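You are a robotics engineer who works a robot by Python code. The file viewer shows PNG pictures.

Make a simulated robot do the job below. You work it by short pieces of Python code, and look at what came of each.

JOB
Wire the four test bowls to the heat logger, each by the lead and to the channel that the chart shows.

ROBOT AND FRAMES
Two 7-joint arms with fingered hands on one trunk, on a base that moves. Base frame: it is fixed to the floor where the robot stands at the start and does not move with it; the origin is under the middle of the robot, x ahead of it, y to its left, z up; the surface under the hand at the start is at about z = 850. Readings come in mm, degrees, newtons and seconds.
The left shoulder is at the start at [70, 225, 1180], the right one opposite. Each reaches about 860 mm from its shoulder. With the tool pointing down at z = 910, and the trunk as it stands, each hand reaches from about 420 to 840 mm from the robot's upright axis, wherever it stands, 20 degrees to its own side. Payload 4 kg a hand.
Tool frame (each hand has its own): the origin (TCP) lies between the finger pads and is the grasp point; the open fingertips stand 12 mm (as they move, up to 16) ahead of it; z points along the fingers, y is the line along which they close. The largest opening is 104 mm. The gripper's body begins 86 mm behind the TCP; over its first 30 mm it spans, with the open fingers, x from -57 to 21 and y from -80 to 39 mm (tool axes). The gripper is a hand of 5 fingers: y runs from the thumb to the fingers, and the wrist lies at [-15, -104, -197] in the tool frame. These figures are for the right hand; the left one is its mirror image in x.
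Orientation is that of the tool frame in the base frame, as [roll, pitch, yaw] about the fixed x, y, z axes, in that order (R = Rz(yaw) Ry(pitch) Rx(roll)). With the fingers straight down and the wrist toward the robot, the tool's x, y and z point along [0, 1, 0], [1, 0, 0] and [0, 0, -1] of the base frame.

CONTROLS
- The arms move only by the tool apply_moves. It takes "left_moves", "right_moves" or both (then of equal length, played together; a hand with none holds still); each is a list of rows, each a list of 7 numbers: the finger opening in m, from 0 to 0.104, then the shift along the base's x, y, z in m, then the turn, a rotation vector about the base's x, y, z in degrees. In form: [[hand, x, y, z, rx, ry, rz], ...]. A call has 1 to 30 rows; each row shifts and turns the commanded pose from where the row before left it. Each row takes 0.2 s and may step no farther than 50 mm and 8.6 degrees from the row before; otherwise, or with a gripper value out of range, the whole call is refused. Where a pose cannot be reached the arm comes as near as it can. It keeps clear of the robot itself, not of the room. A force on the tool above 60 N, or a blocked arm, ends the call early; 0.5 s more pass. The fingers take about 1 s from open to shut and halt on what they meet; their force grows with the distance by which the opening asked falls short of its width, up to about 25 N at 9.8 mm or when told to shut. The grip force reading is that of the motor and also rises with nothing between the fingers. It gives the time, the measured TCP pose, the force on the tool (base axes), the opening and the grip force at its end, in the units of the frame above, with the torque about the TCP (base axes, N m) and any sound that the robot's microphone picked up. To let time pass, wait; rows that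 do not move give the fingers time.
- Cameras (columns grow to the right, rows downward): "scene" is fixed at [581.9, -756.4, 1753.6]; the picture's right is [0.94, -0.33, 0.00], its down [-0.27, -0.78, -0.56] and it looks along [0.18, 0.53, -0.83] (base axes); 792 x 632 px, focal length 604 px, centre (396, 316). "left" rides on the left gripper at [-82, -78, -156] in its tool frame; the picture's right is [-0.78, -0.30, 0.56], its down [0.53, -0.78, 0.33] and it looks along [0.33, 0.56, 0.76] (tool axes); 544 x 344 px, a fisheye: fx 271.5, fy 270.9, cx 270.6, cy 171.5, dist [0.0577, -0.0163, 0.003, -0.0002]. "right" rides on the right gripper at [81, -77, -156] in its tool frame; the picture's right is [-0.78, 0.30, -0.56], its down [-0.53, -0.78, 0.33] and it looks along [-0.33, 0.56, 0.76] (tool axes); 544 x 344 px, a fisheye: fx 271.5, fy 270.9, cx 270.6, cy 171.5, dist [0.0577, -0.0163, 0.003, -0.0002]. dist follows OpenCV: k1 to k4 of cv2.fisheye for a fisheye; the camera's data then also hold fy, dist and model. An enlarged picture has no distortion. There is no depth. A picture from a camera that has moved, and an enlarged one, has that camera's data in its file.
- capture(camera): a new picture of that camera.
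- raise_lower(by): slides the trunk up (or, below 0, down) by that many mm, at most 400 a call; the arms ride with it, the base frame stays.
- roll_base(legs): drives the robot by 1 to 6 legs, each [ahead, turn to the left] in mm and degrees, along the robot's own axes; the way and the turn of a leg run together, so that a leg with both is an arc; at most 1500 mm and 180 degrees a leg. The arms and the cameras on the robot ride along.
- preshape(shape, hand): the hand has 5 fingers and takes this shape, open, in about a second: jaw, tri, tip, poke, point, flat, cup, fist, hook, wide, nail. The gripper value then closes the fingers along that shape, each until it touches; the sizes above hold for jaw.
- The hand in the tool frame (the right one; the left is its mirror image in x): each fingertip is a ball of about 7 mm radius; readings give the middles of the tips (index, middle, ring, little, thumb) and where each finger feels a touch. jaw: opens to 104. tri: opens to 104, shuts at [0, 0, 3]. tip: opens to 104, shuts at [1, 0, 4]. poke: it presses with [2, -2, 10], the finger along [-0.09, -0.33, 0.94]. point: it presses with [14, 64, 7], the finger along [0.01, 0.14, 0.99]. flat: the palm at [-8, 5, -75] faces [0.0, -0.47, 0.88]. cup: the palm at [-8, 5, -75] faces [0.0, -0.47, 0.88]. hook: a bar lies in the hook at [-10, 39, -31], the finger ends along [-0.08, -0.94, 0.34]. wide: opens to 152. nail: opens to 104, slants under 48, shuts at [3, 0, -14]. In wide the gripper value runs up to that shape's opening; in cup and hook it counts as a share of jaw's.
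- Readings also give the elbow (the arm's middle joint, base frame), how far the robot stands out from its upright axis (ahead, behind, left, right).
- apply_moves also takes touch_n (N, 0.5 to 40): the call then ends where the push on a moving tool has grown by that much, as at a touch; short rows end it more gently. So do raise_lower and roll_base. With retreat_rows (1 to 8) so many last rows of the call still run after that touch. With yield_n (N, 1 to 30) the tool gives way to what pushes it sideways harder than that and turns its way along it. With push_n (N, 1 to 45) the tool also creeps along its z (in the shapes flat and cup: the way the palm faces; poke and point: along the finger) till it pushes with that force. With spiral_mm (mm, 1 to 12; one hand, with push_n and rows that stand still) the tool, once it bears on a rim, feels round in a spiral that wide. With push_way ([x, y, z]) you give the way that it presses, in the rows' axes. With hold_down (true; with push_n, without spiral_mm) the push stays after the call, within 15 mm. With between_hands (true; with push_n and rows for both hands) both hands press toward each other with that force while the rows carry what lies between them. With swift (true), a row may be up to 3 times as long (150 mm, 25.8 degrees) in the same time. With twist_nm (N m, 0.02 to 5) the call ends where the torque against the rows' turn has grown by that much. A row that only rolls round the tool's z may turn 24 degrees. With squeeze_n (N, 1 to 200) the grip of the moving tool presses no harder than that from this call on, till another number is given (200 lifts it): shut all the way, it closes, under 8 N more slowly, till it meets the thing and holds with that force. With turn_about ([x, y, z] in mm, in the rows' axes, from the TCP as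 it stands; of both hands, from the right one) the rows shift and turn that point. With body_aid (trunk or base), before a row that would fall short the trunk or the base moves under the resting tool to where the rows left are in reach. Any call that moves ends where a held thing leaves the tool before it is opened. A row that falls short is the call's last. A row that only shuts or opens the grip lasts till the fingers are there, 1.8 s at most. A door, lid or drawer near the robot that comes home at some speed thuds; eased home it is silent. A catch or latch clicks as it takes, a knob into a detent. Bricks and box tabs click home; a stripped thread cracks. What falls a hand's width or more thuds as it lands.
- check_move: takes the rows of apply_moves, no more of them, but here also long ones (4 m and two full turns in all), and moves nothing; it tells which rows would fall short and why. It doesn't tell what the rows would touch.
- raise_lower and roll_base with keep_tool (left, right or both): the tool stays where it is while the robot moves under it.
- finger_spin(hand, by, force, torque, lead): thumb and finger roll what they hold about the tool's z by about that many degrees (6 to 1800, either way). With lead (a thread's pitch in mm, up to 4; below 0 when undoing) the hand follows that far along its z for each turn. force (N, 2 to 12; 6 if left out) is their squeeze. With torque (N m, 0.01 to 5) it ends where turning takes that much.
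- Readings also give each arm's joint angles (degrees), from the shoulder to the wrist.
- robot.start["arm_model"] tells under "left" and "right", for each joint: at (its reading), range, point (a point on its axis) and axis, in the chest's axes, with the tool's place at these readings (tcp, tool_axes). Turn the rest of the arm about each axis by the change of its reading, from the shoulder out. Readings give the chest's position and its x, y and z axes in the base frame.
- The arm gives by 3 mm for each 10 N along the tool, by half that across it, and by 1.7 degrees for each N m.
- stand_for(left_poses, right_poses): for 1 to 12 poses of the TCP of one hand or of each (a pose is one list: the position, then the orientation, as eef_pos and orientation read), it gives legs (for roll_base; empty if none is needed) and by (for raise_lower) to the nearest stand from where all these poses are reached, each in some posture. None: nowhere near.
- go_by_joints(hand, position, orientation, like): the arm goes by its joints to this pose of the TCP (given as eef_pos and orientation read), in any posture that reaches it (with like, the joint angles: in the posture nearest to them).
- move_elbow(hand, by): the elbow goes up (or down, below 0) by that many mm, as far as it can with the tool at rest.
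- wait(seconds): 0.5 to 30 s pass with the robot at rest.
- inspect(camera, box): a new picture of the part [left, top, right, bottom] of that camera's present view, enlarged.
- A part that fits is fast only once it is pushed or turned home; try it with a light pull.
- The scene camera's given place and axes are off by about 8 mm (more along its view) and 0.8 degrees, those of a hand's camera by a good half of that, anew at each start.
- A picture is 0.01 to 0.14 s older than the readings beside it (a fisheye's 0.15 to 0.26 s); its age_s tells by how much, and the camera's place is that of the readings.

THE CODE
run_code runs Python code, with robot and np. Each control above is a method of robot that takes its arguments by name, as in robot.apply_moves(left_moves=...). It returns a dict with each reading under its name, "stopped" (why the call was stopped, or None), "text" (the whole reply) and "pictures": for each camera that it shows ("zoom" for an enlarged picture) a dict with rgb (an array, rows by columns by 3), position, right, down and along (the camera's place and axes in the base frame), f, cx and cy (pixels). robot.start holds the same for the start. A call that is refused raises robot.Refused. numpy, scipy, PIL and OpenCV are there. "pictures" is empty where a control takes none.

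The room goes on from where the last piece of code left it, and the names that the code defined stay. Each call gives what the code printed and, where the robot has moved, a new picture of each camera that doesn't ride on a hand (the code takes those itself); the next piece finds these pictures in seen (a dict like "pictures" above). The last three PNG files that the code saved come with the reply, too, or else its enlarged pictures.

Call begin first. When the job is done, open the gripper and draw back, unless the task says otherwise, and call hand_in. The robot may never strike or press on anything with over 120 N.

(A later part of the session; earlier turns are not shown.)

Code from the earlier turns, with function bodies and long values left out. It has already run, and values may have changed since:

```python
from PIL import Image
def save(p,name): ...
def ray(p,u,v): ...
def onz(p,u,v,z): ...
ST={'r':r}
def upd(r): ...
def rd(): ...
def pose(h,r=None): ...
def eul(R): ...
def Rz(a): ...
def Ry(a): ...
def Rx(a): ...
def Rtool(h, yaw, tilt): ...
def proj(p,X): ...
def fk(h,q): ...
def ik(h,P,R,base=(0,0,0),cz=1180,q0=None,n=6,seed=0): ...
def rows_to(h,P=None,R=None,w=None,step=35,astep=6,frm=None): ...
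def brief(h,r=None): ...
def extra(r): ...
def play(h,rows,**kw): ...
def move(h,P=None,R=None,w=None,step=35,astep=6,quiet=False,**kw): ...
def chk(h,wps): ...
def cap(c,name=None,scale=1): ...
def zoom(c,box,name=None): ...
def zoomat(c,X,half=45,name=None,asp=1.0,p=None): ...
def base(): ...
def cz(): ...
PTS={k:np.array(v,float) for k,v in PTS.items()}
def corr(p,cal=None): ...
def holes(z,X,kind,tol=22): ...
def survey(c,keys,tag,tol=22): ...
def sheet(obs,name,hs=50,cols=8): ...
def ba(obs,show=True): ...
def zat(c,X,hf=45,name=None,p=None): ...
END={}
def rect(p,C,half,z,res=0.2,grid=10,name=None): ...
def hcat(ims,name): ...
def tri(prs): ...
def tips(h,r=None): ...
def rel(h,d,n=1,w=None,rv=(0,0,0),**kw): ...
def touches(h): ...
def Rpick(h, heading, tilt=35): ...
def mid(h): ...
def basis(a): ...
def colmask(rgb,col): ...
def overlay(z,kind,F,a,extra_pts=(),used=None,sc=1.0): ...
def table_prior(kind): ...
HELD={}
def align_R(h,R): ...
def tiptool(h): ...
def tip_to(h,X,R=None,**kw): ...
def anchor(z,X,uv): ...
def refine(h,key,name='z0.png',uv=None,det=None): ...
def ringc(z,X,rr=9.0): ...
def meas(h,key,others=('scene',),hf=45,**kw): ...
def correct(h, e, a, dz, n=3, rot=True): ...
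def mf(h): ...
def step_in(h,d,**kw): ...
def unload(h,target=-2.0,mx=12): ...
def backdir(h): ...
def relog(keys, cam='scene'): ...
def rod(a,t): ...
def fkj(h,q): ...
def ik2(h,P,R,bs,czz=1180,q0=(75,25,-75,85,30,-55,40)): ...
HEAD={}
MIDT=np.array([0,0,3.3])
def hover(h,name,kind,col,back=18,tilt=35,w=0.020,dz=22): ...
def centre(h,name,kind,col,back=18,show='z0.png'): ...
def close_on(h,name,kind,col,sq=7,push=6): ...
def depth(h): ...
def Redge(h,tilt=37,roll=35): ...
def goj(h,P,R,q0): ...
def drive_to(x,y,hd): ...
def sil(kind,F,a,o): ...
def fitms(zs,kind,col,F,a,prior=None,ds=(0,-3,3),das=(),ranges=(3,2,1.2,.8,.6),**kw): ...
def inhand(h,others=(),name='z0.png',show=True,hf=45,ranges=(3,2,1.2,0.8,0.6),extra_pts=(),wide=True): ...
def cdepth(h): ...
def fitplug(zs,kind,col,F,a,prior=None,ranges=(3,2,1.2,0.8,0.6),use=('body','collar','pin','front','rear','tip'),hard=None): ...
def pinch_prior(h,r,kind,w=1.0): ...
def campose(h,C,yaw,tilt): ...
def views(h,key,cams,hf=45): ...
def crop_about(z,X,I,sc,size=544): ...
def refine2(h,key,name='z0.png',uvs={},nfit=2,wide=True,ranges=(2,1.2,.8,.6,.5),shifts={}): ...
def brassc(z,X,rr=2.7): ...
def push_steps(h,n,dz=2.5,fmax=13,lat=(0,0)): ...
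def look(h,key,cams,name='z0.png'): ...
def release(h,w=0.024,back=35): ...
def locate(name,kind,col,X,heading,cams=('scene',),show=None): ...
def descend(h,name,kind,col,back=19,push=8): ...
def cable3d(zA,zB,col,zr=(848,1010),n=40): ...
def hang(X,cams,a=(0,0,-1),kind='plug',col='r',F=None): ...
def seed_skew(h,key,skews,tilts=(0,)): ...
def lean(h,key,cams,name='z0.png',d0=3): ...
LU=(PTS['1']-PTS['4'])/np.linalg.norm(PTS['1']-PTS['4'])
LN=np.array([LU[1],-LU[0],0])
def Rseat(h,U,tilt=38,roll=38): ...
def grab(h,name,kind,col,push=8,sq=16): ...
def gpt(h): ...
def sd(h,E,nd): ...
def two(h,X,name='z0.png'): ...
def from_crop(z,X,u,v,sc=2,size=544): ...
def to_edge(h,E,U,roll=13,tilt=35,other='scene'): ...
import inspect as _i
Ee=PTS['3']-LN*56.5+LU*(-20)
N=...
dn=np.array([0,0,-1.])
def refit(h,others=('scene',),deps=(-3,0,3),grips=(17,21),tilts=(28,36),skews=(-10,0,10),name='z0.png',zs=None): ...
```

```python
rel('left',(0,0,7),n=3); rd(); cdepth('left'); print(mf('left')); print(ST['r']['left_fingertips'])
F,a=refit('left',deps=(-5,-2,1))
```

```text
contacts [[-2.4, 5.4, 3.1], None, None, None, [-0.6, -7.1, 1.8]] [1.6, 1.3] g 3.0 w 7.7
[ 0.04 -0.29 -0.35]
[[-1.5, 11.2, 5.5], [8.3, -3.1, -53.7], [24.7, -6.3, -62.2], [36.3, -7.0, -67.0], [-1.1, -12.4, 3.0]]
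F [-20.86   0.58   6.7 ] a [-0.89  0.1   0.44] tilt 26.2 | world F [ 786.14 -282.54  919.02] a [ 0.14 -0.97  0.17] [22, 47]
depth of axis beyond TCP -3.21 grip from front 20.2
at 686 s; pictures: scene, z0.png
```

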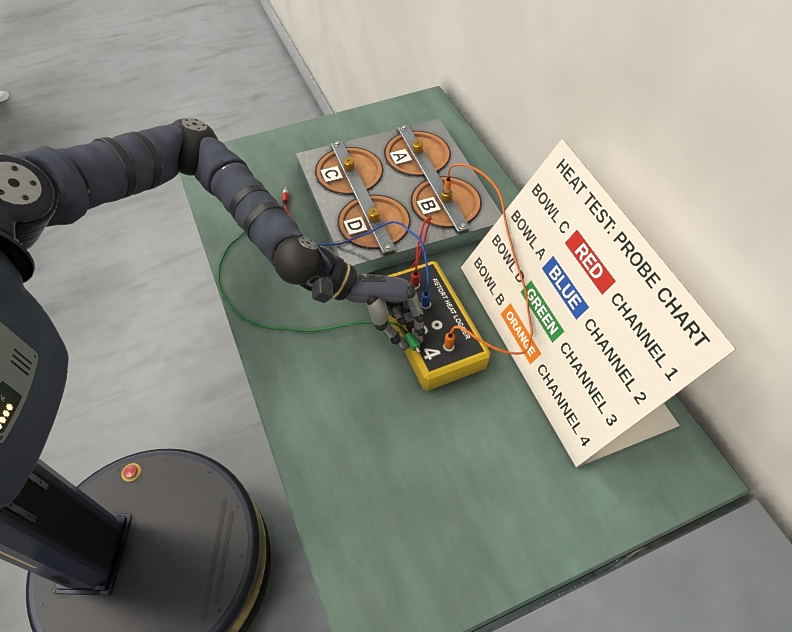

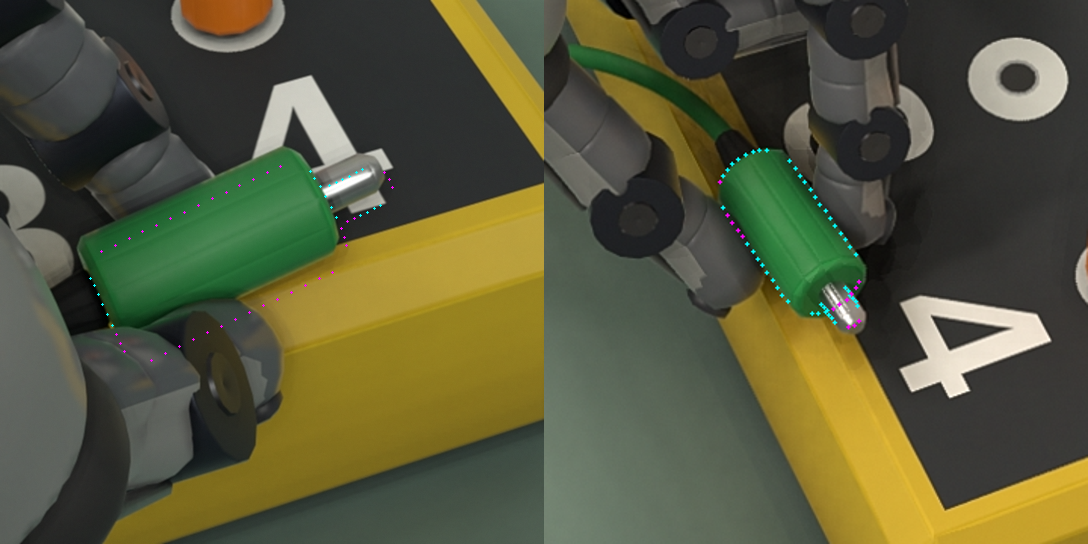

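```python
p=pose('left')[0]; print('in',(p-Ee)@N,'above',p[2]-Ee[2])
rel('left',N*3+[0,0,-3],n=2)
rel('left',(0,0,-6),n=6,touch_n=1.2); sd('left',Ee,dn)
rel('left',(0,0,0),n=5,w=0.0135); print(mf('left')); sd('left',Ee,dn); rd()
p=pose('left')[0]; print('in',(p-Ee)@N,'above',p[2]-Ee[2]); print(ST['r']['left_fingertips'])
two('left',p+[0,-6,0])
```

```text
in 1.7056539083634703 above 13.0
  >> stopped in row 4 (left hand): the force on the tool changed by as much as was asked; the commanded pose now lies on the row's line, as far along as the tool got
STOPPED stopped in row 4 (left hand): the force on the tool changed by as much as was asked; the commanded pose now lies on the row's line, as far along as the tool got
TCP along push -8.8 F along 0.7 | contacts [[-2.3, 7.7, 3.4], None, None, None, [-0.4, -6.4, 2.4]] [2.0, 2.0] g 2.8 w 7.9
[-0.1  -0.31  0.35]
TCP along push -8.6 F along 0.4 | contacts None [] g 0.0 w 13.2
in 3.8837738570829217 above 8.600000000000023
[[-1.2, 13.6, 3.3], [8.3, -3.1, -53.7], [24.7, -6.3, -62.2], [36.3, -7.0, -67.0], [-0.2, -15.9, 3.5]]
at 690 s; pictures: scene, z0.png
```

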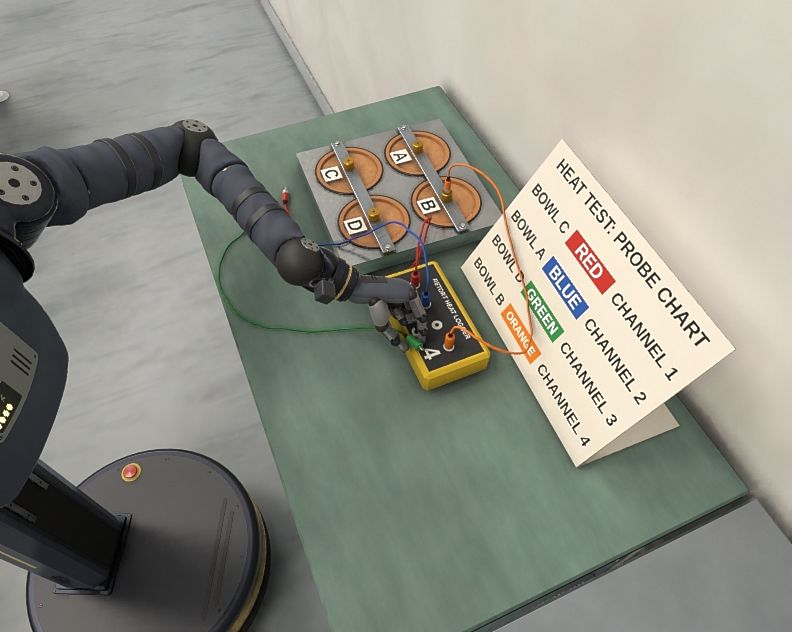

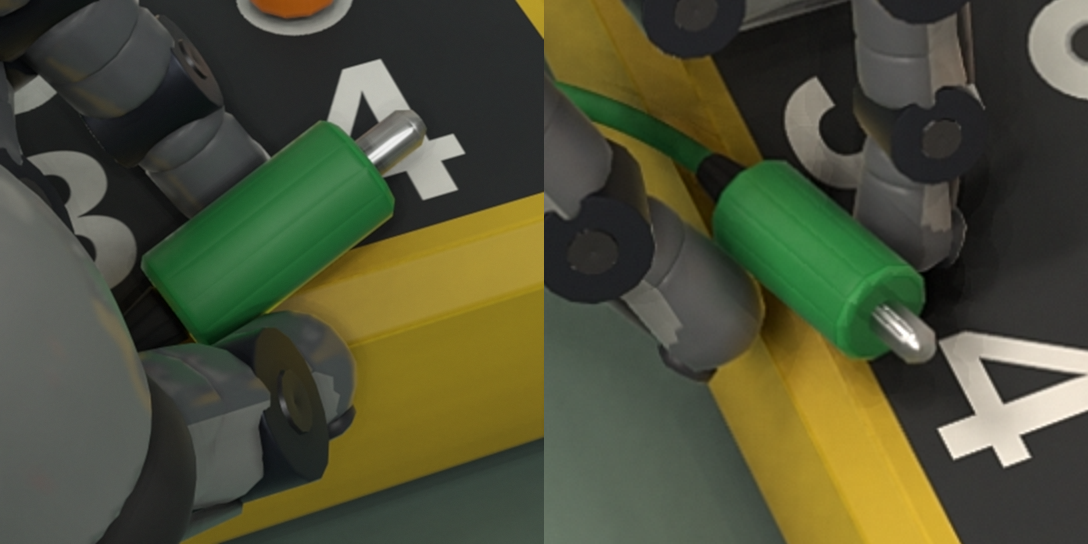

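```python
def freefit(zs,kind,col,C,heads,els,dzs=(0,3,6),name='z0.png',prior=None):
    best=None
    for hd in heads:
        for el in els:
            a0=np.array([np.cos(np.radians(hd))*np.cos(np.radians(el)),np.sin(np.radians(hd))*np.cos(np.radians(el)),np.sin(np.radians(el))])
            for dz in dzs:
                for g in (16,21):
                    F,a,used=fitplug(zs,kind,col,np.array(C)+[0,0,dz]+a0*g,a0,prior,ranges=(4,2.5,1.2,.7)); k=np.prod([u.sum() for u in used])
                    if best is None or k>best[0]: best=(k,F,a,used)
    k,F,a,used=best
    print('F',F,'a',a.round(3),'head',round(np.degrees(np.arctan2(a[1],a[0])),1),'el',round(np.degrees(np.arcsin(a[2])),1),[int(u.sum()) for u in used])
    ims=[overlay(z,kind,F,a,(),u) for z,u in zip(zs,used)]
    ims=[i if z['cam']!='scene' else i.crop((216,136,576,496)).resize((544,544),Image.BICUBIC) for i,z in zip(ims,zs)]
    hcat(ims,name); return F,a
p,R=pose('left')
zs=[zat(c,p+[0,-8,0],52 if c=='scene' else 45) for c in ('left','scene')]
F,a=freefit(zs,'plug','g',p+[0,0,-2],(-70,-60,-50),(0,10,20))
print('tool F',R.T@(F-p),'a',R.T@a, 'mid', F-15*a, 'rear',F-30*a)
```

```text
F [ 791.83 -282.28  917.89] a [ 0.3  -0.91  0.29] head -71.9 el 17.1 [48, 49]
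tool F [-22.03   4.79   4.66] a [-0.89  0.29  0.34] mid [ 787.37 -268.65  913.47] rear [ 782.91 -255.03  909.05]
at 690 s; pictures: z0.png
```

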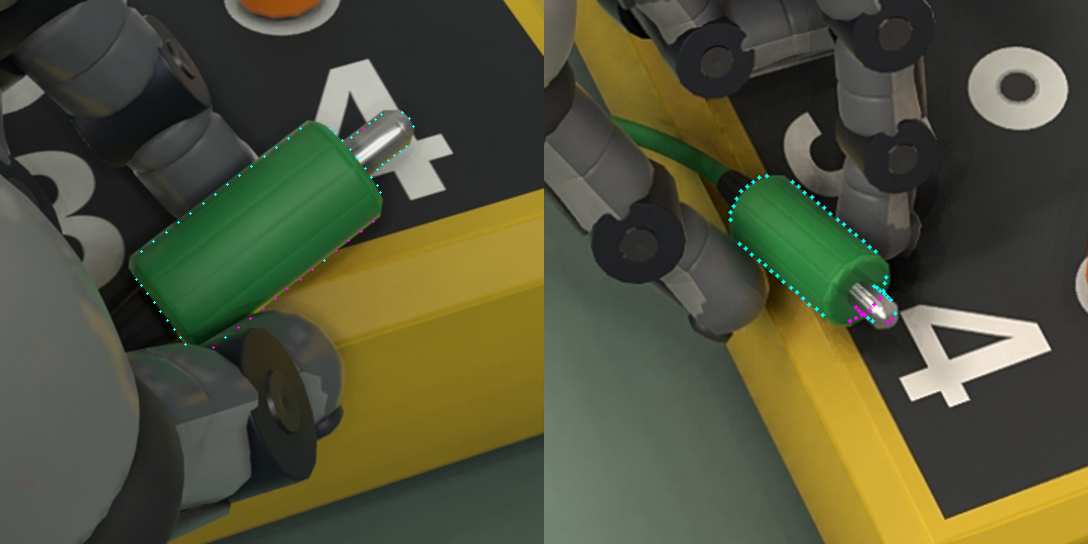

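```python
def freelook(h,kind,col,F,a,others=('scene',)):
    p,R=pose(h); zs=[zat(c,F-12*a,52 if c=='scene' else 45) for c in (h,*others)]
    hd=np.degrees(np.arctan2(a[1],a[0])); el=np.degrees(np.arcsin(a[2]))
    F,a=freefit(zs,kind,col,F-18.5*a,(hd-7,hd,hd+7),(el-8,el,el+8),dzs=(-2,1,4))
    HELD[h]['F']=R.T@(F-p); HELD[h]['a']=R.T@a; HELD[h]['zs']=zs; at=R.T@a
    print('tool F',R.T@(F-p),'a',at,'tilt',round(np.degrees(np.arctan2(at[2],abs(at[0]))),1),'axis at pinch',gpt(h)); depth(h); return F,a
rel('left',(0,0,4),n=3); rel('left',(0,0,0),n=2); rd(); print(pose('left')[0],mf('left'),touches('left'),ST['r']['left_gripper_width'])
F,a=freelook('left','plug','g',F,a)
```

```text
[ 788.  -260.4  912.7] [ 0.02  0.22 -0.06] {} 13.3
F [ 792.56 -279.77  921.83] a [ 0.32 -0.84  0.44] head -69.2 el 26.4 [26, 47]
tool F [-20.79   5.12   4.58] a [-0.92  0.35  0.19] tilt 11.5 axis at pinch [-1.41 -2.27  0.63]
depth of axis beyond TCP 0.33 grip from front 21.1
at 692 s; pictures: scene, z0.png
```

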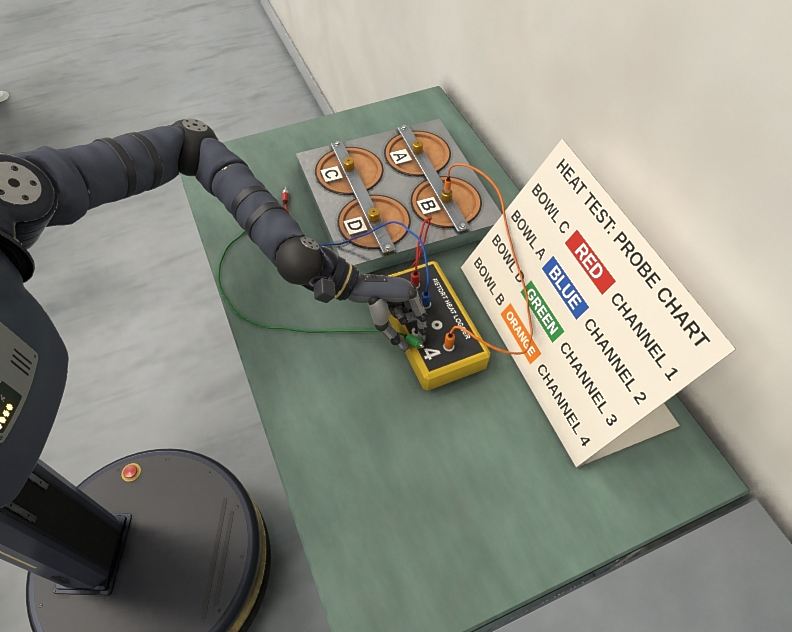

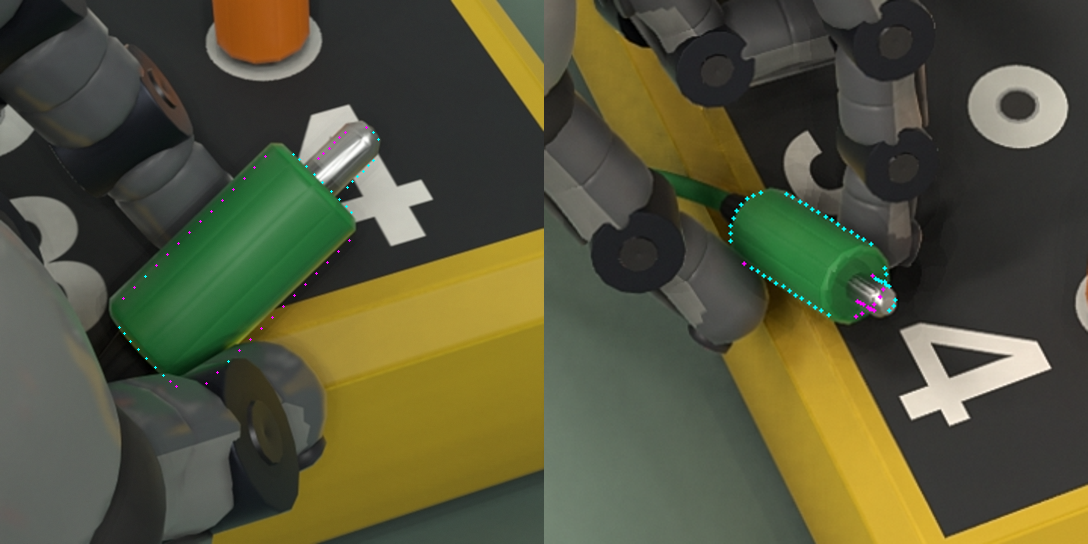

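```python
rel('left',(0,0,0),n=4,w=0.0,squeeze_n=7); cdepth('left')
rel('left',(0,0,12),n=3); cdepth('left')
if ST['r'].get('left_touch'):
    p,R=pose('left')
    move('left',p+[-50,-25,0],R,step=15,quiet=True); cdepth('left')
    R=Rpick('left',-78,30)
    move('left',np.array([690,-440,885]),R,step=18,astep=4,quiet=True); cdepth('left')
    rd(); two('left',pose('left')[0]+[0,-6,0])
```

```text
contacts [[-1.9, 6.2, 3.1], None, None, None, [-0.3, -7.7, 0.9]] [2.7, 0.8] g 7.1 w 8.2
contacts [[-1.7, 6.2, 3.2], None, None, None, [1.3, -8.1, 0.9]] [2.8, 1.1] g 7.3 w 8.1
contacts [[-2.6, 5.8, 3.6], None, None, None, [0.3, -7.4, 2.0]] [3.0, 2.0] g 6.7 w 6.8
contacts [[-1.4, 9.1, -16.3], None, None, None, None] [-16.3] g 7.0 w 4.8
at 698 s; pictures: scene, z0.png
```

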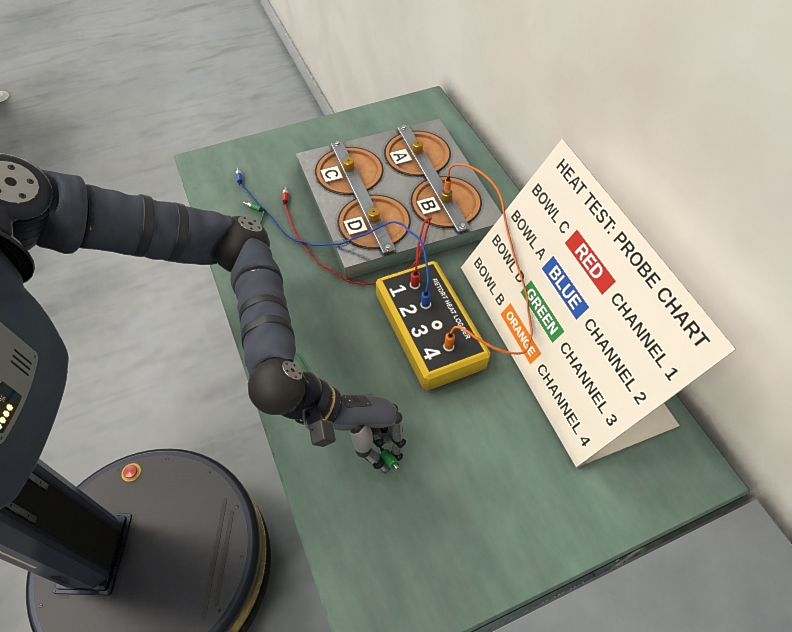

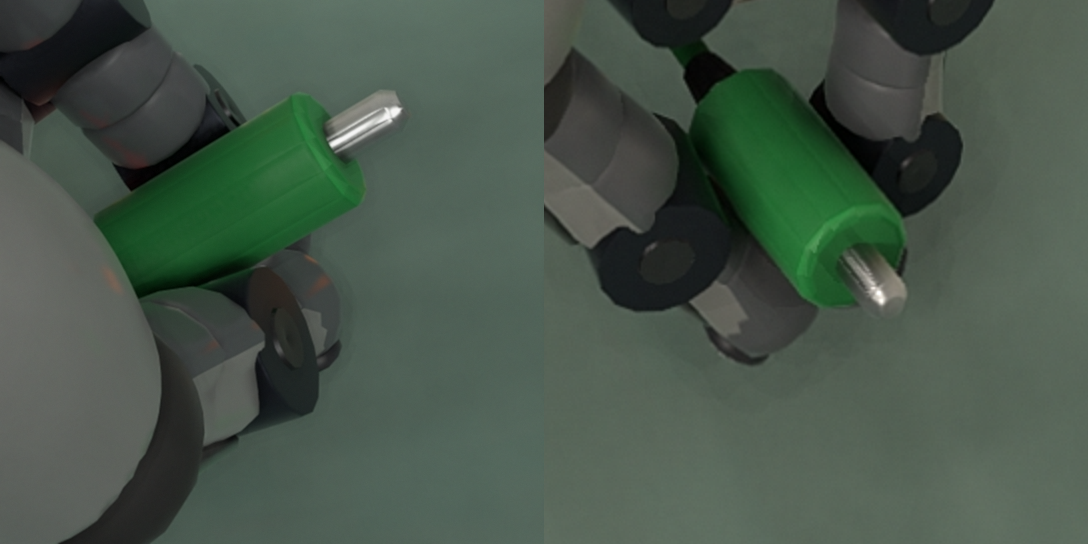

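```python
move('left',np.array([680,-480,875]),Rpick('left',-80,35),step=12,quiet=True)
rel('left',(0,0,-16),n=8,touch_n=2)
rel('left',(0,0,1.5),n=1)
for w in (0.009,0.013,0.017,0.021,0.027): rel('left',(0,0,0),n=2,w=w)
rel('left',(0,0,0),n=3); print(touches('left'),mf('left')); rd()
two('left',pose('left')[0]+[0,-6,-5])
```

```text
>> stopped in row 8 (left hand): the force on the tool changed by as much as was asked; the commanded pose now lies on the row's line, as far along as the tool got
STOPPED stopped in row 8 (left hand): the force on the tool changed by as much as was asked; the commanded pose now lies on the row's line, as far along as the tool got
{} [ 0.33 -0.16  0.02]
at 708 s; pictures: scene, z0.png
```

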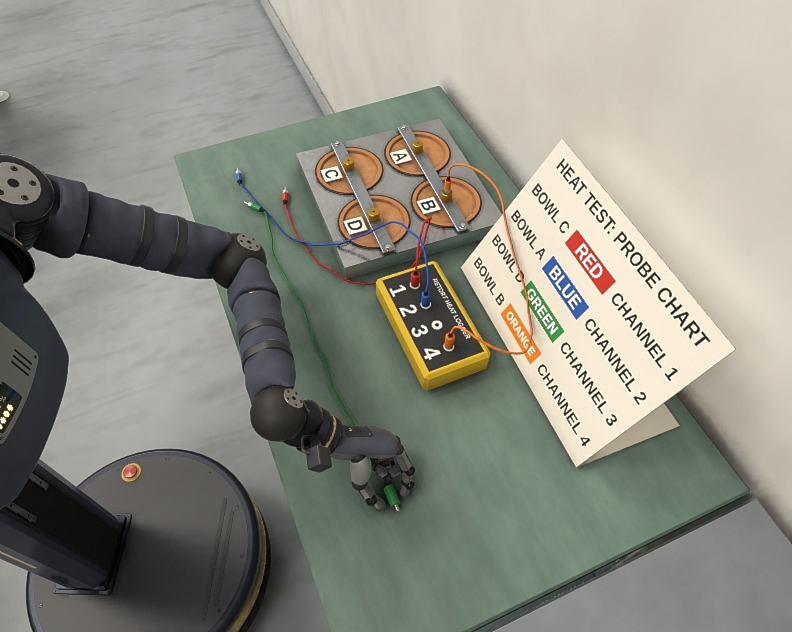

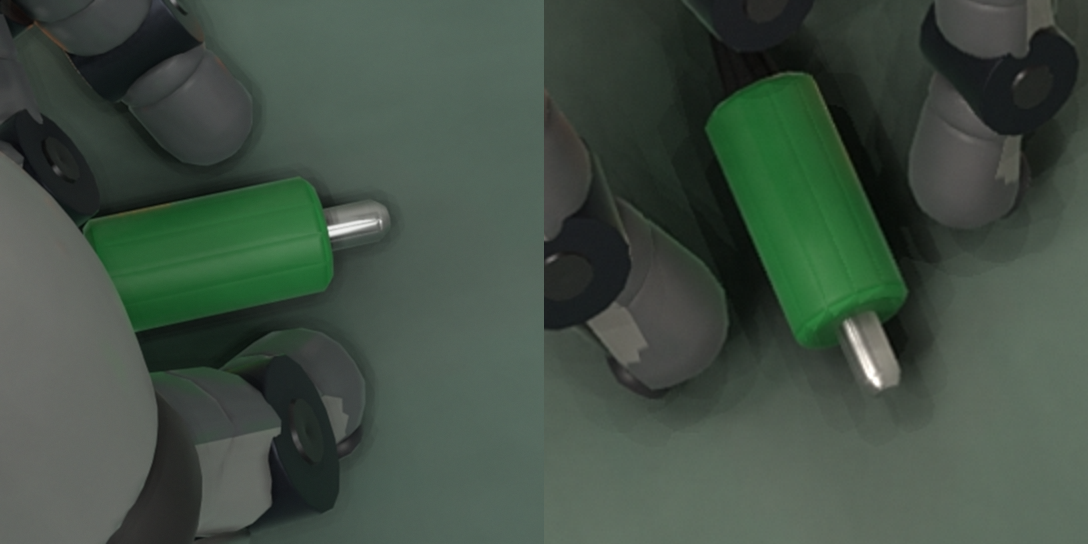

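```python
p=pose('left')[0]
rel('left',(0,0,20),n=3); rd()
F,a,ims=locate('gPl','plug','g',np.array([p[0]+1,p[1]+2,857.3]),-84,cams=('scene',),show='z2.png')
hd=HEAD['gPl']; av=np.array([np.cos(np.radians(hd)),np.sin(np.radians(hd)),0]); R=Rpick('left',hd,35)
G=END['gPl']+(15-20.5)*av; G[2]=859.5
move('left',G+[0,0,22]-R@MIDT,R,w=0.025,step=10,quiet=True); rd()
d,F,a=descend('left','gPl','plug','g',back=20.5)
```

```text
gPl [ 680.05 -478.77  857.25] -84.7 [55]
gPl [ 682.31 -480.09  857.23] -83.8 [43]
offset [ 2.65 -2.35  0.  ] z 883.4
gPl [ 681.82 -479.9   857.23] -83.8 [45]
offset [-0.95  1.95  0.  ] z 872.1
  >> stopped in row 7 (left hand): the force on the tool changed by as much as was asked; the commanded pose now lies on the row's line, as far along as the tool got
STOPPED stopped in row 7 (left hand): the force on the tool changed by as much as was asked; the commanded pose now lies on the row's line, as far along as the tool got
left pos [680.9, -473.5, 860.9] ori [179.7, 35.2, 95.1] F [-0.33, 0.34, 6.28] w 22.8 g 0.5 q [49.0, 20.0, -70.0, 100.0, 11.0, -72.0, 111.0] elb [550.0, -49.0, 977.0] stop None
{'left_touch': [[4.6, 13.9, 9.3], None, None, None, [3.0, -16.6, 10.5]]}
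gPl [ 682.96 -479.73  857.28] -83.7 [47]
offset [1.27 1.13 0.  ] z 860.9
at 717 s; pictures: scene, z2.png, z1.png, z0.png
```

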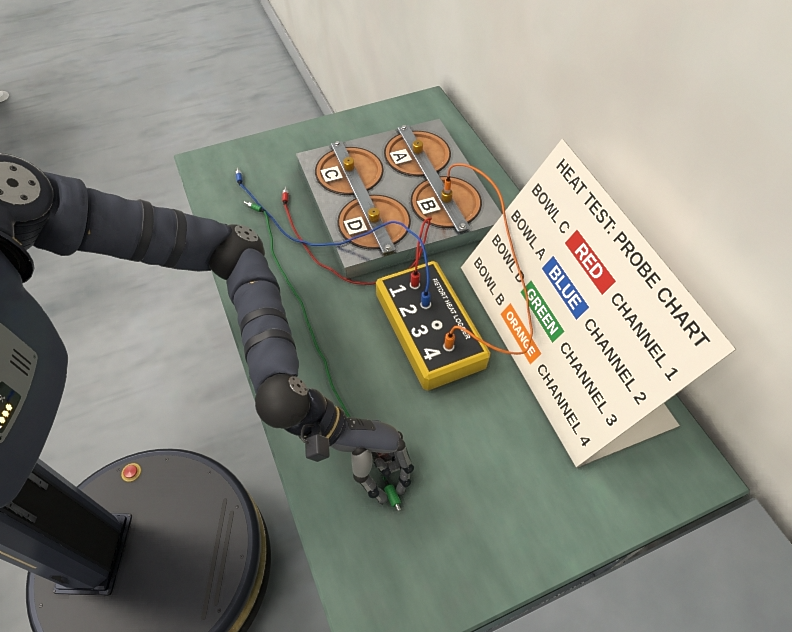

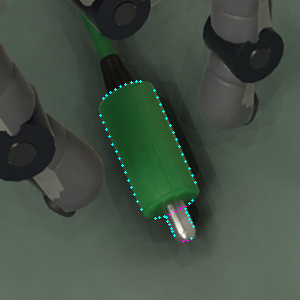

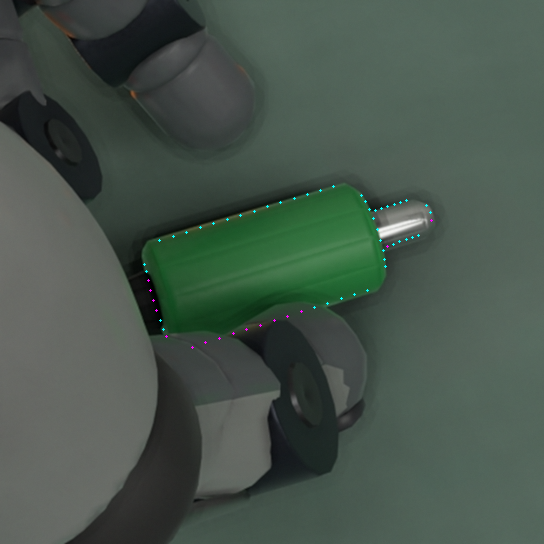

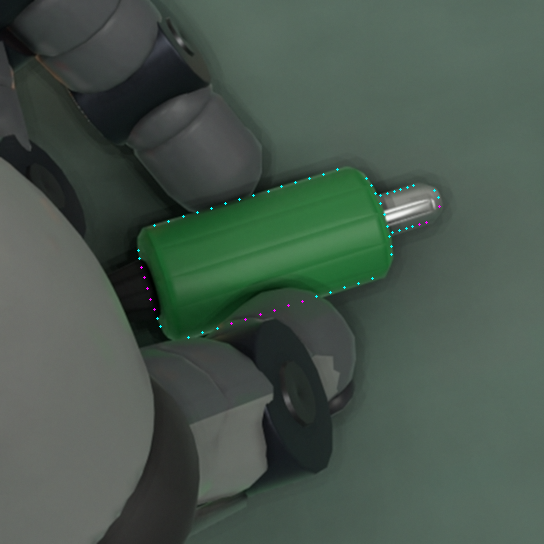

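```python
grab('left','gPl','plug','g')
rel('left',(0,0,35),n=3); cdepth('left')
Ee=PTS['3']-LN*55+LU*(-24); Ee[2]=899.6
if ST['r'].get('left_touch'):
    N=to_edge('left',Ee,LU)
```

```text
left pos [680.7, -473.6, 860.6] ori [179.8, 35.2, 95.0] F [-0.73, -0.08, 7.73] w 16.9 g 15.6 q [49.0, 20.0, -70.0, 100.0, 11.0, -72.0, 111.0] elb [548.0, -48.0, 975.0] stop None
gPl [ 682.38 -479.84  857.28] -82.6 [41]
depth of axis beyond TCP 3.33 grip from front 19.5
contacts [[0.1, 7.0, 4.7], None, None, None, [-1.5, -9.4, 4.0]] [3.9, 2.4] g 15.6 w 16.9
contacts [[-0.3, 6.9, 4.9], None, None, None, [1.3, -6.7, 5.2]] [3.8, 5.0] g 7.3 w 11.7
contacts [[0.2, 6.4, 4.0], None, None, None, [0.4, -8.1, 4.6]] [3.4, 4.0] g 7.5 w 11.7
contacts [[-1.5, 5.9, 3.6], None, None, None, [-0.8, -7.5, 3.4]] [2.1, 2.3] g 7.1 w 11.7
by pose: in 2.5 above 6.0
in hand F [-17.24  -0.9   14.63] a [-0.85  0.02  0.52] tilt 31.5 | world tip [ 788.65 -298.22  914.09] a [ 0.08 -0.99  0.06] [39, 30]
depth of axis beyond TCP 3.47 grip from front 20.6
by fit: in 0.4 above 5.5
at 727 s; pictures: scene, z0.png
```

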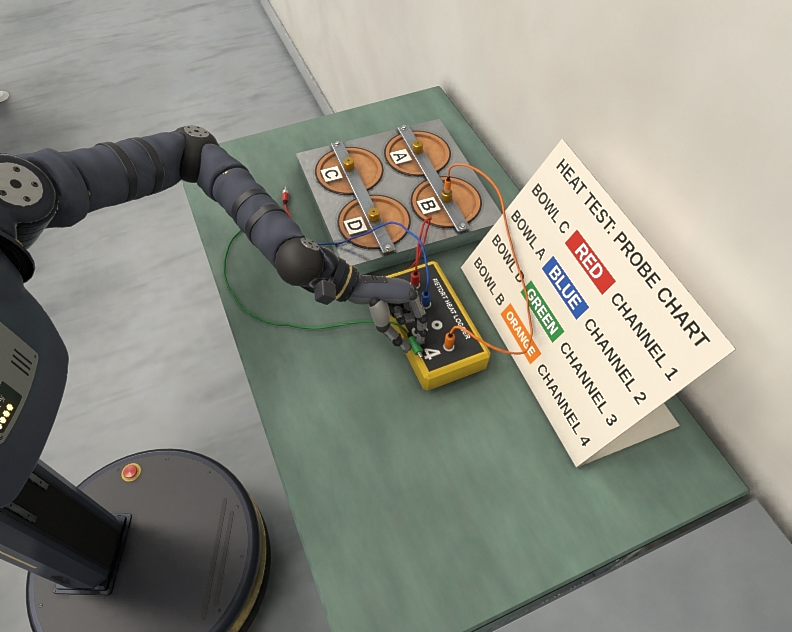

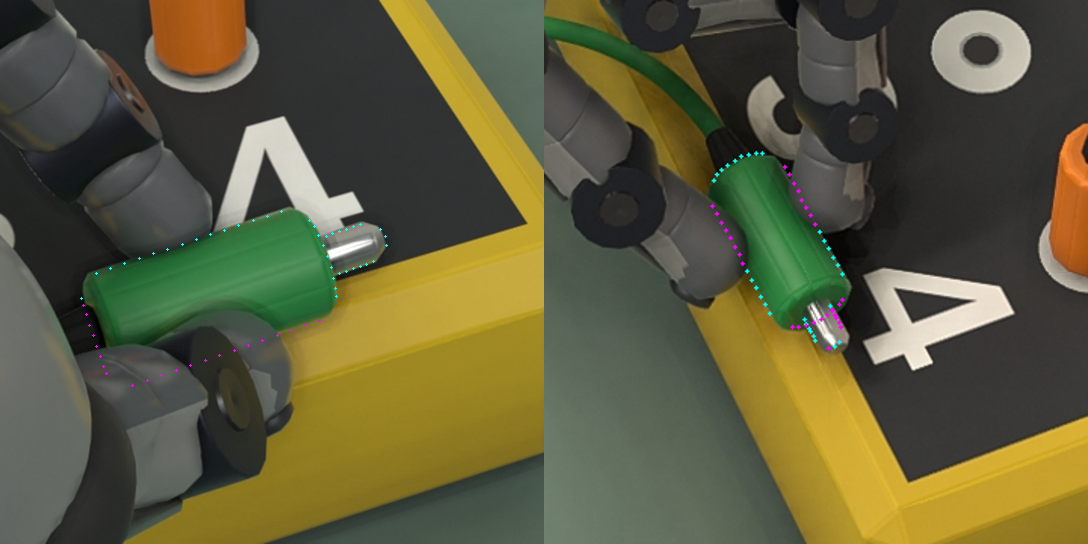

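```python
def ballinfo(h,n=4):
    ft=[];tc=[]
    for i in range(n):
        rel(h,(0,0,0),n=1); ft.append(np.array(ST['r'][h+'_fingertips'])[[0,4]]); t=ST['r'].get(h+'_touch')
        if t and t[0] and t[4]: tc.append([t[0],t[4]])
    ft=np.mean(ft,0); a=HELD[h]['a']; nn=np.cross(a,[0,1,0]); nn*=np.sign(nn[2])/np.linalg.norm(nn)
    print('balls',ft.round(1).tolist(),'dist',round(np.linalg.norm(ft[0]-ft[1]),1),'n',(ft@nn).round(1),'contacts n',(np.mean(tc,0)@nn).round(1) if tc else None,'axis',round(HELD[h]['F']@nn,1),'w',ST['r'][h+'_gripper_width'],'g',ST['r'][h+'_grasp_force'])
ballinfo('left')
```

```text
balls [[0.3, 10.9, 3.2], [-2.2, -12.5, 2.8]] dist 23.5 n [2.9 1.2] contacts n [3.2 2.8] axis 3.5 w 11.7 g 7.6
at 729 s; pictures: scene
```

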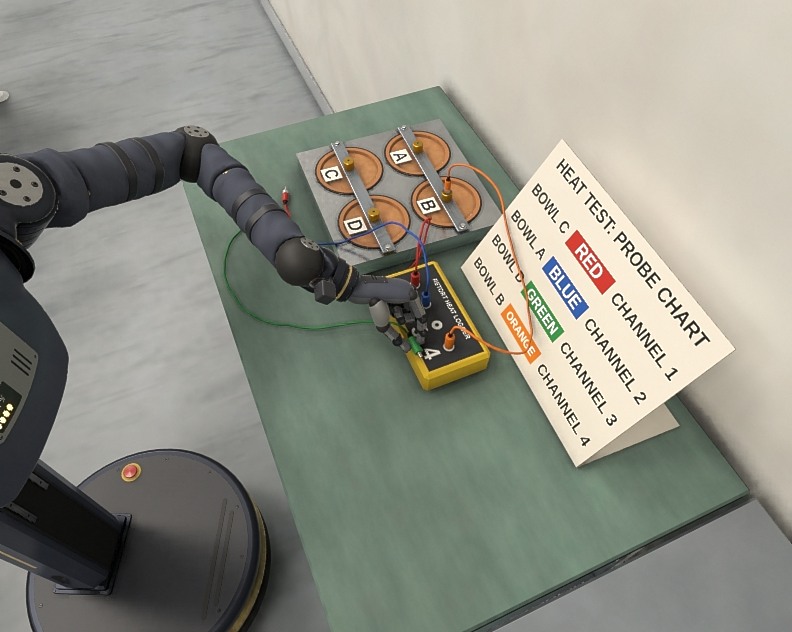

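```python
rel('left',(0,0,-2),n=1)
rel('left',(0,0,-7),n=7,touch_n=1.2); sd('left',Ee,dn)
r=rel('left',(0,0,0),n=3,squeeze_n=1.5); sd('left',Ee,dn)
for i in range(9):
    step_in('left',(0,0,-1.3)); sd('left',Ee,dn)
    if mf('left')[2]>9 or pose('left')[0][2]-Ee[2]<8.3: break
ballinfo('left',3)
F,a=inhand('left',['scene'])
```

```text
>> stopped in row 5 (left hand): the force on the tool changed by as much as was asked; the commanded pose now lies on the row's line, as far along as the tool got
STOPPED stopped in row 5 (left hand): the force on the tool changed by as much as was asked; the commanded pose now lies on the row's line, as far along as the tool got
TCP along push -12.4 F along 1.4 | contacts [[-0.8, 6.7, 3.5], None, None, None, [-0.7, -7.0, 3.9]] [2.6, 3.0] g 7.1 w 12.1
TCP along push -12.6 F along 0.7 | contacts [[-1.0, 5.9, 3.8], None, None, None, [0.6, -7.2, 4.6]] [2.7, 4.2] g 1.3 w 12.3
z [ 785.5 -266.4  911.8] F [-0.39 -0.29  2.2 ] w 10.7 g 1.7
TCP along push -12.2 F along 2.2 | contacts [[0.3, 5.5, 4.7], None, None, None, [0.4, -8.5, 4.7]] [4.2, 4.2] g 1.7 w 10.7
z [ 785.4 -266.3  912.5] F [-0.1  -0.41  3.64] w 10.7 g 1.9
TCP along push -12.9 F along 3.6 | contacts [[-0.6, 7.4, 5.1], None, None, None, [-0.4, -7.8, 4.4]] [4.0, 3.5] g 1.9 w 10.7
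z [ 785.7 -264.9  907.8] F [ 0.54 -0.29  1.95] w 10.6 g 1.0
TCP along push -8.2 F along 2.0 | contacts [[-0.4, 8.3, 5.2], None, None, None, [-1.0, -6.5, 2.8]] [4.2, 1.9] g 1.0 w 10.6
balls [[-0.9, 13.3, 3.4], [-2.3, -14.3, 2.7]] dist 27.6 n [2.4 1.1] contacts n [4.4 2.1] axis 3.5 w 10.6 g 1.4
in hand F [-23.43   0.43   7.13] a [-0.93  0.03  0.37] tilt 21.5 | world tip [ 786.63 -297.29  917.32] a [ 0.05 -0.97  0.23] [20, 35]
depth of axis beyond TCP -1.95 grip from front 23.2
at 736 s; pictures: scene, z0.png
```

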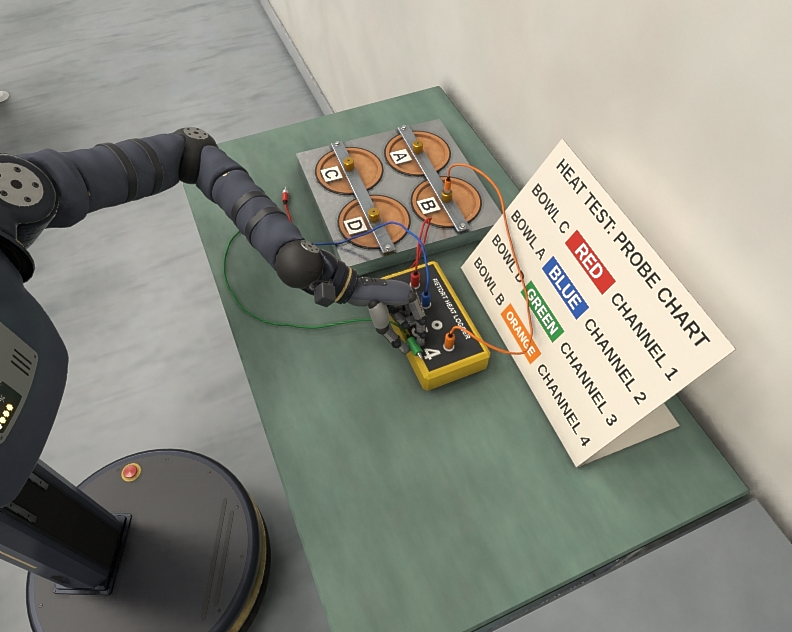

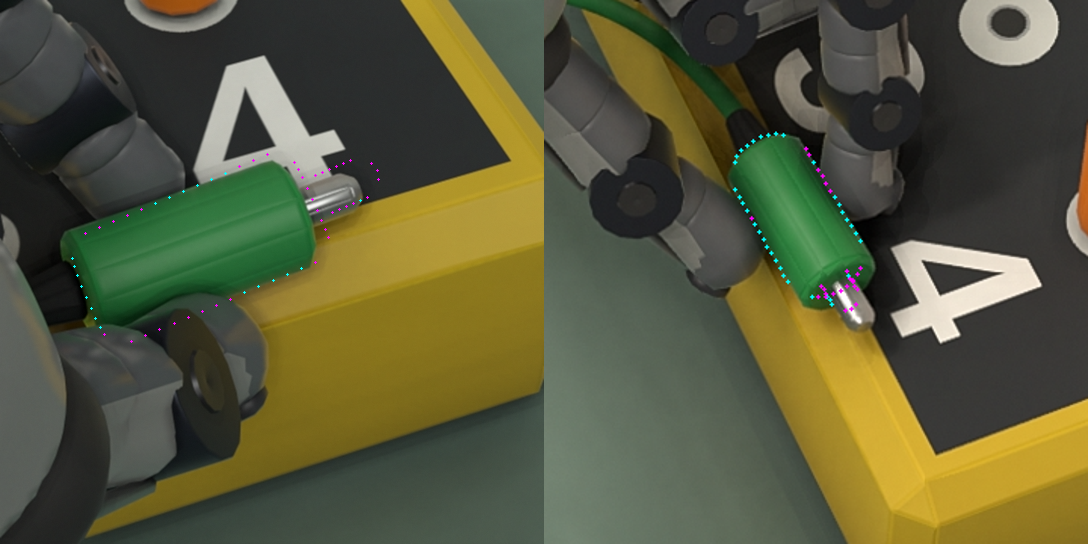

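```python
rd(); p,R=pose('left')
F,a=freelook('left','plug','g',np.array([p[0]+2,p[1]-22,908.5]),np.array([0.12,-0.99,0.05]))
```

```text
F [ 786.61 -286.45  913.25] a [ 0.14 -0.99  0.04] head -82.2 el 2.1 [43, 33]
tool F [-20.75   0.59   7.74] a [-0.83  0.06  0.55] tilt 33.4 axis at pinch [-4.3  -0.69 -3.13]
depth of axis beyond TCP -4.98 grip from front 19.8
at 737 s; pictures: scene, z0.png
```

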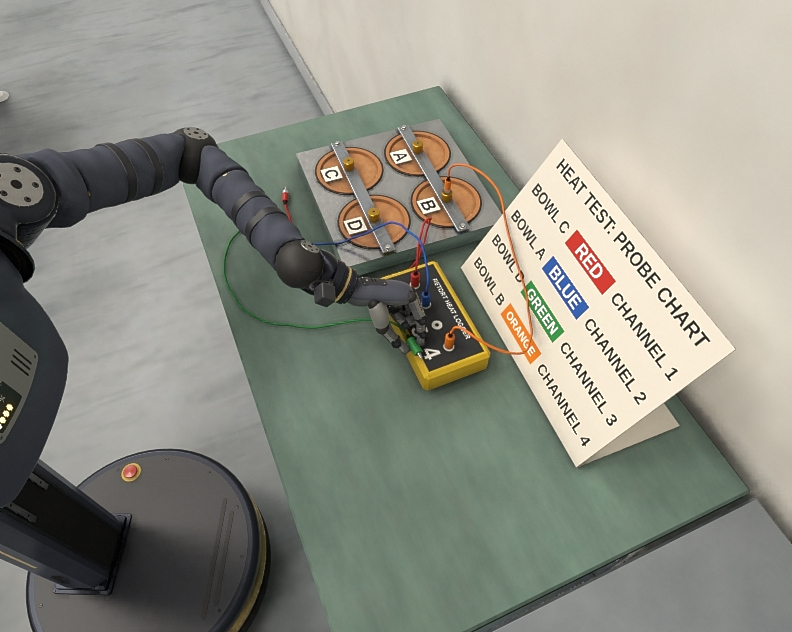

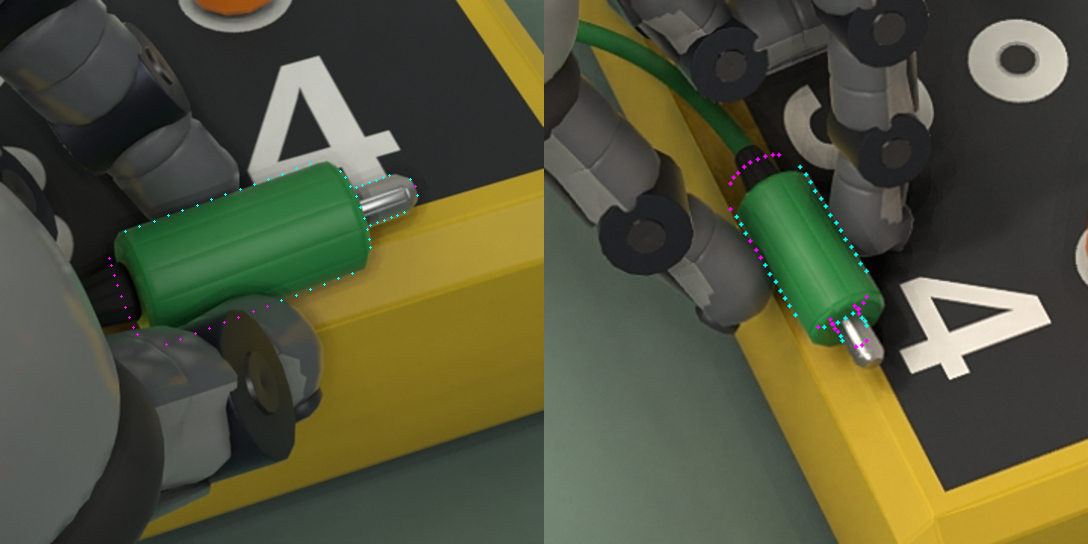

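```python
zs=HELD['left']['zs']; res=[]
for z0 in (906,908,910):
  for g in (-20,-23,-26):
    for dx in (0,2,4):
      a0=np.array([0.13,-0.99,0.03]); F0=np.array([p[0]+dx,p[1]+g,z0])
      F,a,used=fitplug(zs,'plug','g',F0,a0,None,ranges=(2.5,1.2,.7)); res.append((np.prod([u.sum() for u in used]),F,a,used))
res.sort(key=lambda t:-t[0])
for k,F,a,used in res[:5]: print(k,F,a,[int(u.sum()) for u in used])
k,F,a,used=res[0]; H=HELD['left']; H['F']=R.T@(F-p); H['a']=R.T@a; depth('left'); print(H['F'],H['a'],p)
ims=[overlay(z,'plug',F,a,(),u) for z,u in zip(zs,used)]
ims=[i if z['cam']!='scene' else i.crop((216,136,576,496)).resize((544,544),Image.BICUBIC) for i,z in zip(ims,zs)]
hcat(ims,'z0.png')
```

```text
1302 [ 786.69 -286.38  912.93] [ 0.15 -0.99  0.  ] [42, 31]
1271 [ 786.65 -286.46  912.98] [ 0.13 -0.99  0.03] [41, 31]
1269 [ 787.31 -290.55  913.  ] [ 0.15 -0.99  0.01] [27, 47]
1200 [ 786.81 -286.36  912.65] [ 0.17 -0.99 -0.02] [40, 30]
1176 [ 787.28 -290.31  912.86] [ 0.14 -0.99  0.02] [24, 49]
depth of axis beyond TCP -5.42 grip from front 19.4
[-20.51   0.6    7.98] [-0.81  0.07  0.58] [ 785.6 -265.   907.8]
at 737 s; pictures: z0.png
```

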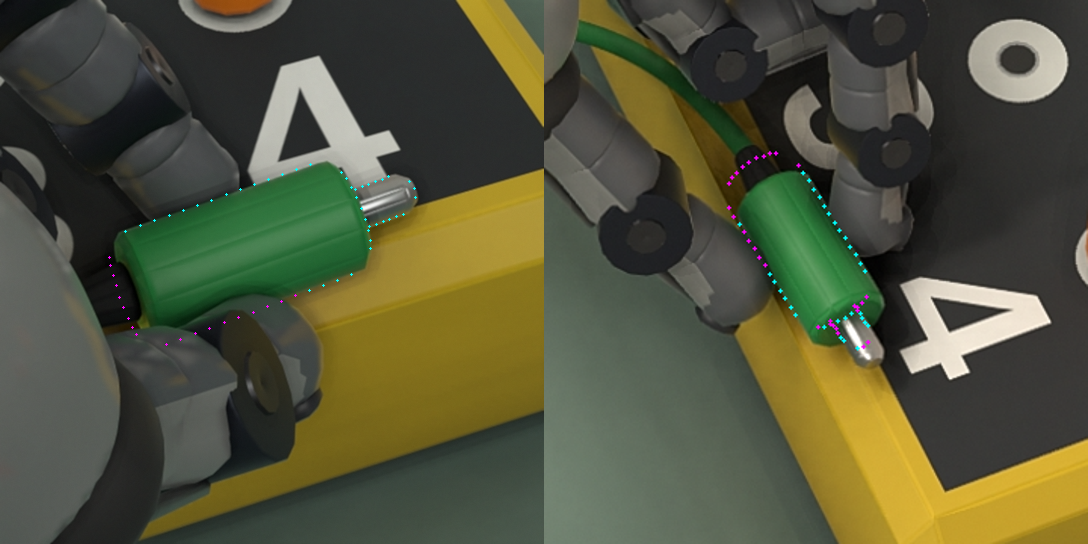

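```python
H=HELD['left']; H['F']=np.array([-18.5,0,11.5]); H['a']=np.array([-0.83,0.05,0.55])
rel('left',(0,0,0),n=3,squeeze_n=10); ballinfo('left',3)
rel('left',(0,0,10),n=3); ballinfo('left',3)
rd(); F,a=inhand('left',[],wide=True)
```

```text
balls [[-1.0, 12.0, 4.2], [-0.5, -14.4, 3.2]] dist 26.4 n [2.9 2.4] contacts n [3.3 1.8] axis -0.6 w 13.1 g 4.3
balls [[-1.0, 12.0, 4.2], [-2.2, -14.2, 2.4]] dist 26.3 n [2.9 0.8] contacts n [2.1 1.6] axis -0.6 w 12.4 g 4.3
in hand F [-19.91   2.55  13.97] a [-0.89  0.06  0.45] tilt 26.5 | world tip [ 791.11 -298.8   919.34] a [ 0.1  -0.98  0.15] [49]
depth of axis beyond TCP 3.62 grip from front 22.7
at 741 s; pictures: scene, z0.png
```

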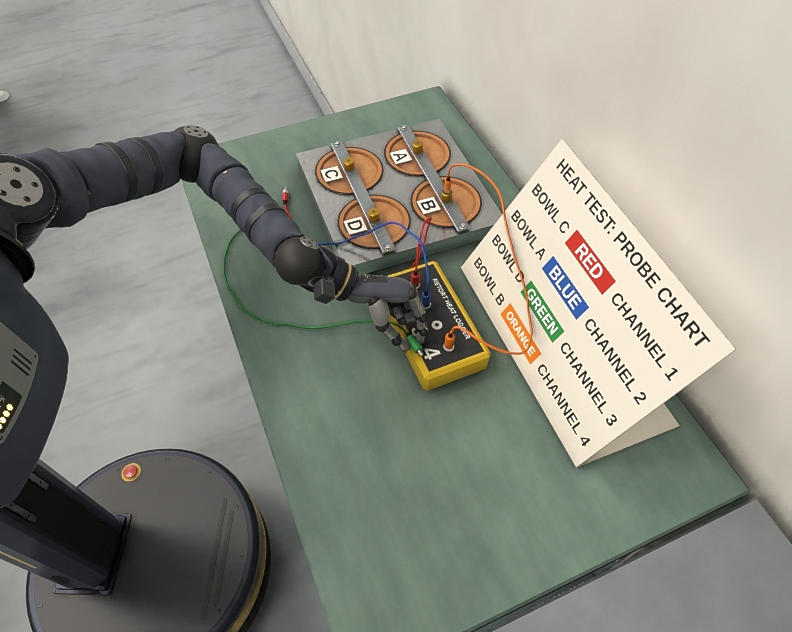

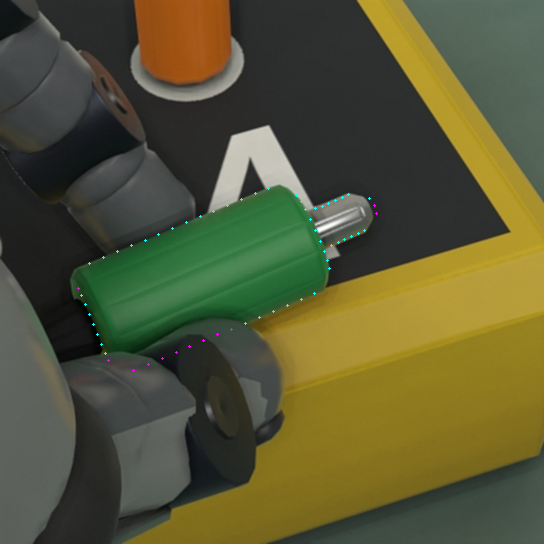

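```python
rel('left',(0,0,0),n=3,squeeze_n=20); ballinfo('left',2)
rel('left',(-15,0,50),n=4); rd(); F,a=inhand('left',['scene'])
q0=ST['r']['left_joints'] if 'left_joints' in ST['r'] else None
print([k for k in ST['r'] if 'joint' in k])
for psi in (-70,-80,-90):
    R=Rtool('left',psi,62); P=PTS['3']+[0,0,24]
    m,q,pts=ik2('left',P,R,base(),cz(),q0=(81,51,-104,108,10,-63,26)); print(psi,round(m),q.round(0),pts[3].round(0))
chk('left',[(np.array([770,-250,1000]),Rtool('left',-35,10)),(PTS['3']+[-20,0,80],Rtool('left',-82,62)),(PTS['3']+[0,0,22],Rtool('left',-82,62))])
```

```text
balls [[-0.7, 11.1, 4.5], [-3.3, -12.4, 3.1]] dist 23.7 n [3.7 1.3] contacts n [2.9 1.8] axis 3.6 w 11.8 g 9.8
in hand F [-20.04   1.02  10.11] a [-0.89  0.05  0.45] tilt 27.0 | world tip [ 773.26 -297.61  971.87] a [ 0.09 -0.98  0.14] [46, 31]
depth of axis beyond TCP -0.07 grip from front 21.0
['left_joint angles', 'right_joint angles']
-70 37 [ 69.  49. -91. 107.   1. -56.  17.] [ 568.   94. 1098.]
-80 37 [ 70.  54. -92. 107.   1. -43.  14.] [ 557.  118. 1107.]
-90 39 [ 72.  58. -94. 105.   3. -28.  10.] [ 548.  135. 1118.]
CHECK every row is in reach
left fingertips at the last pose, as now bent (base frame): [[843.0, -250.0, 919.0], [792.0, -244.0, 956.0], [793.0, -241.0, 975.0], [794.0, -241.0, 988.0], [838.0, -226.0, 918.0]]
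at 744 s; pictures: scene, z0.png
```

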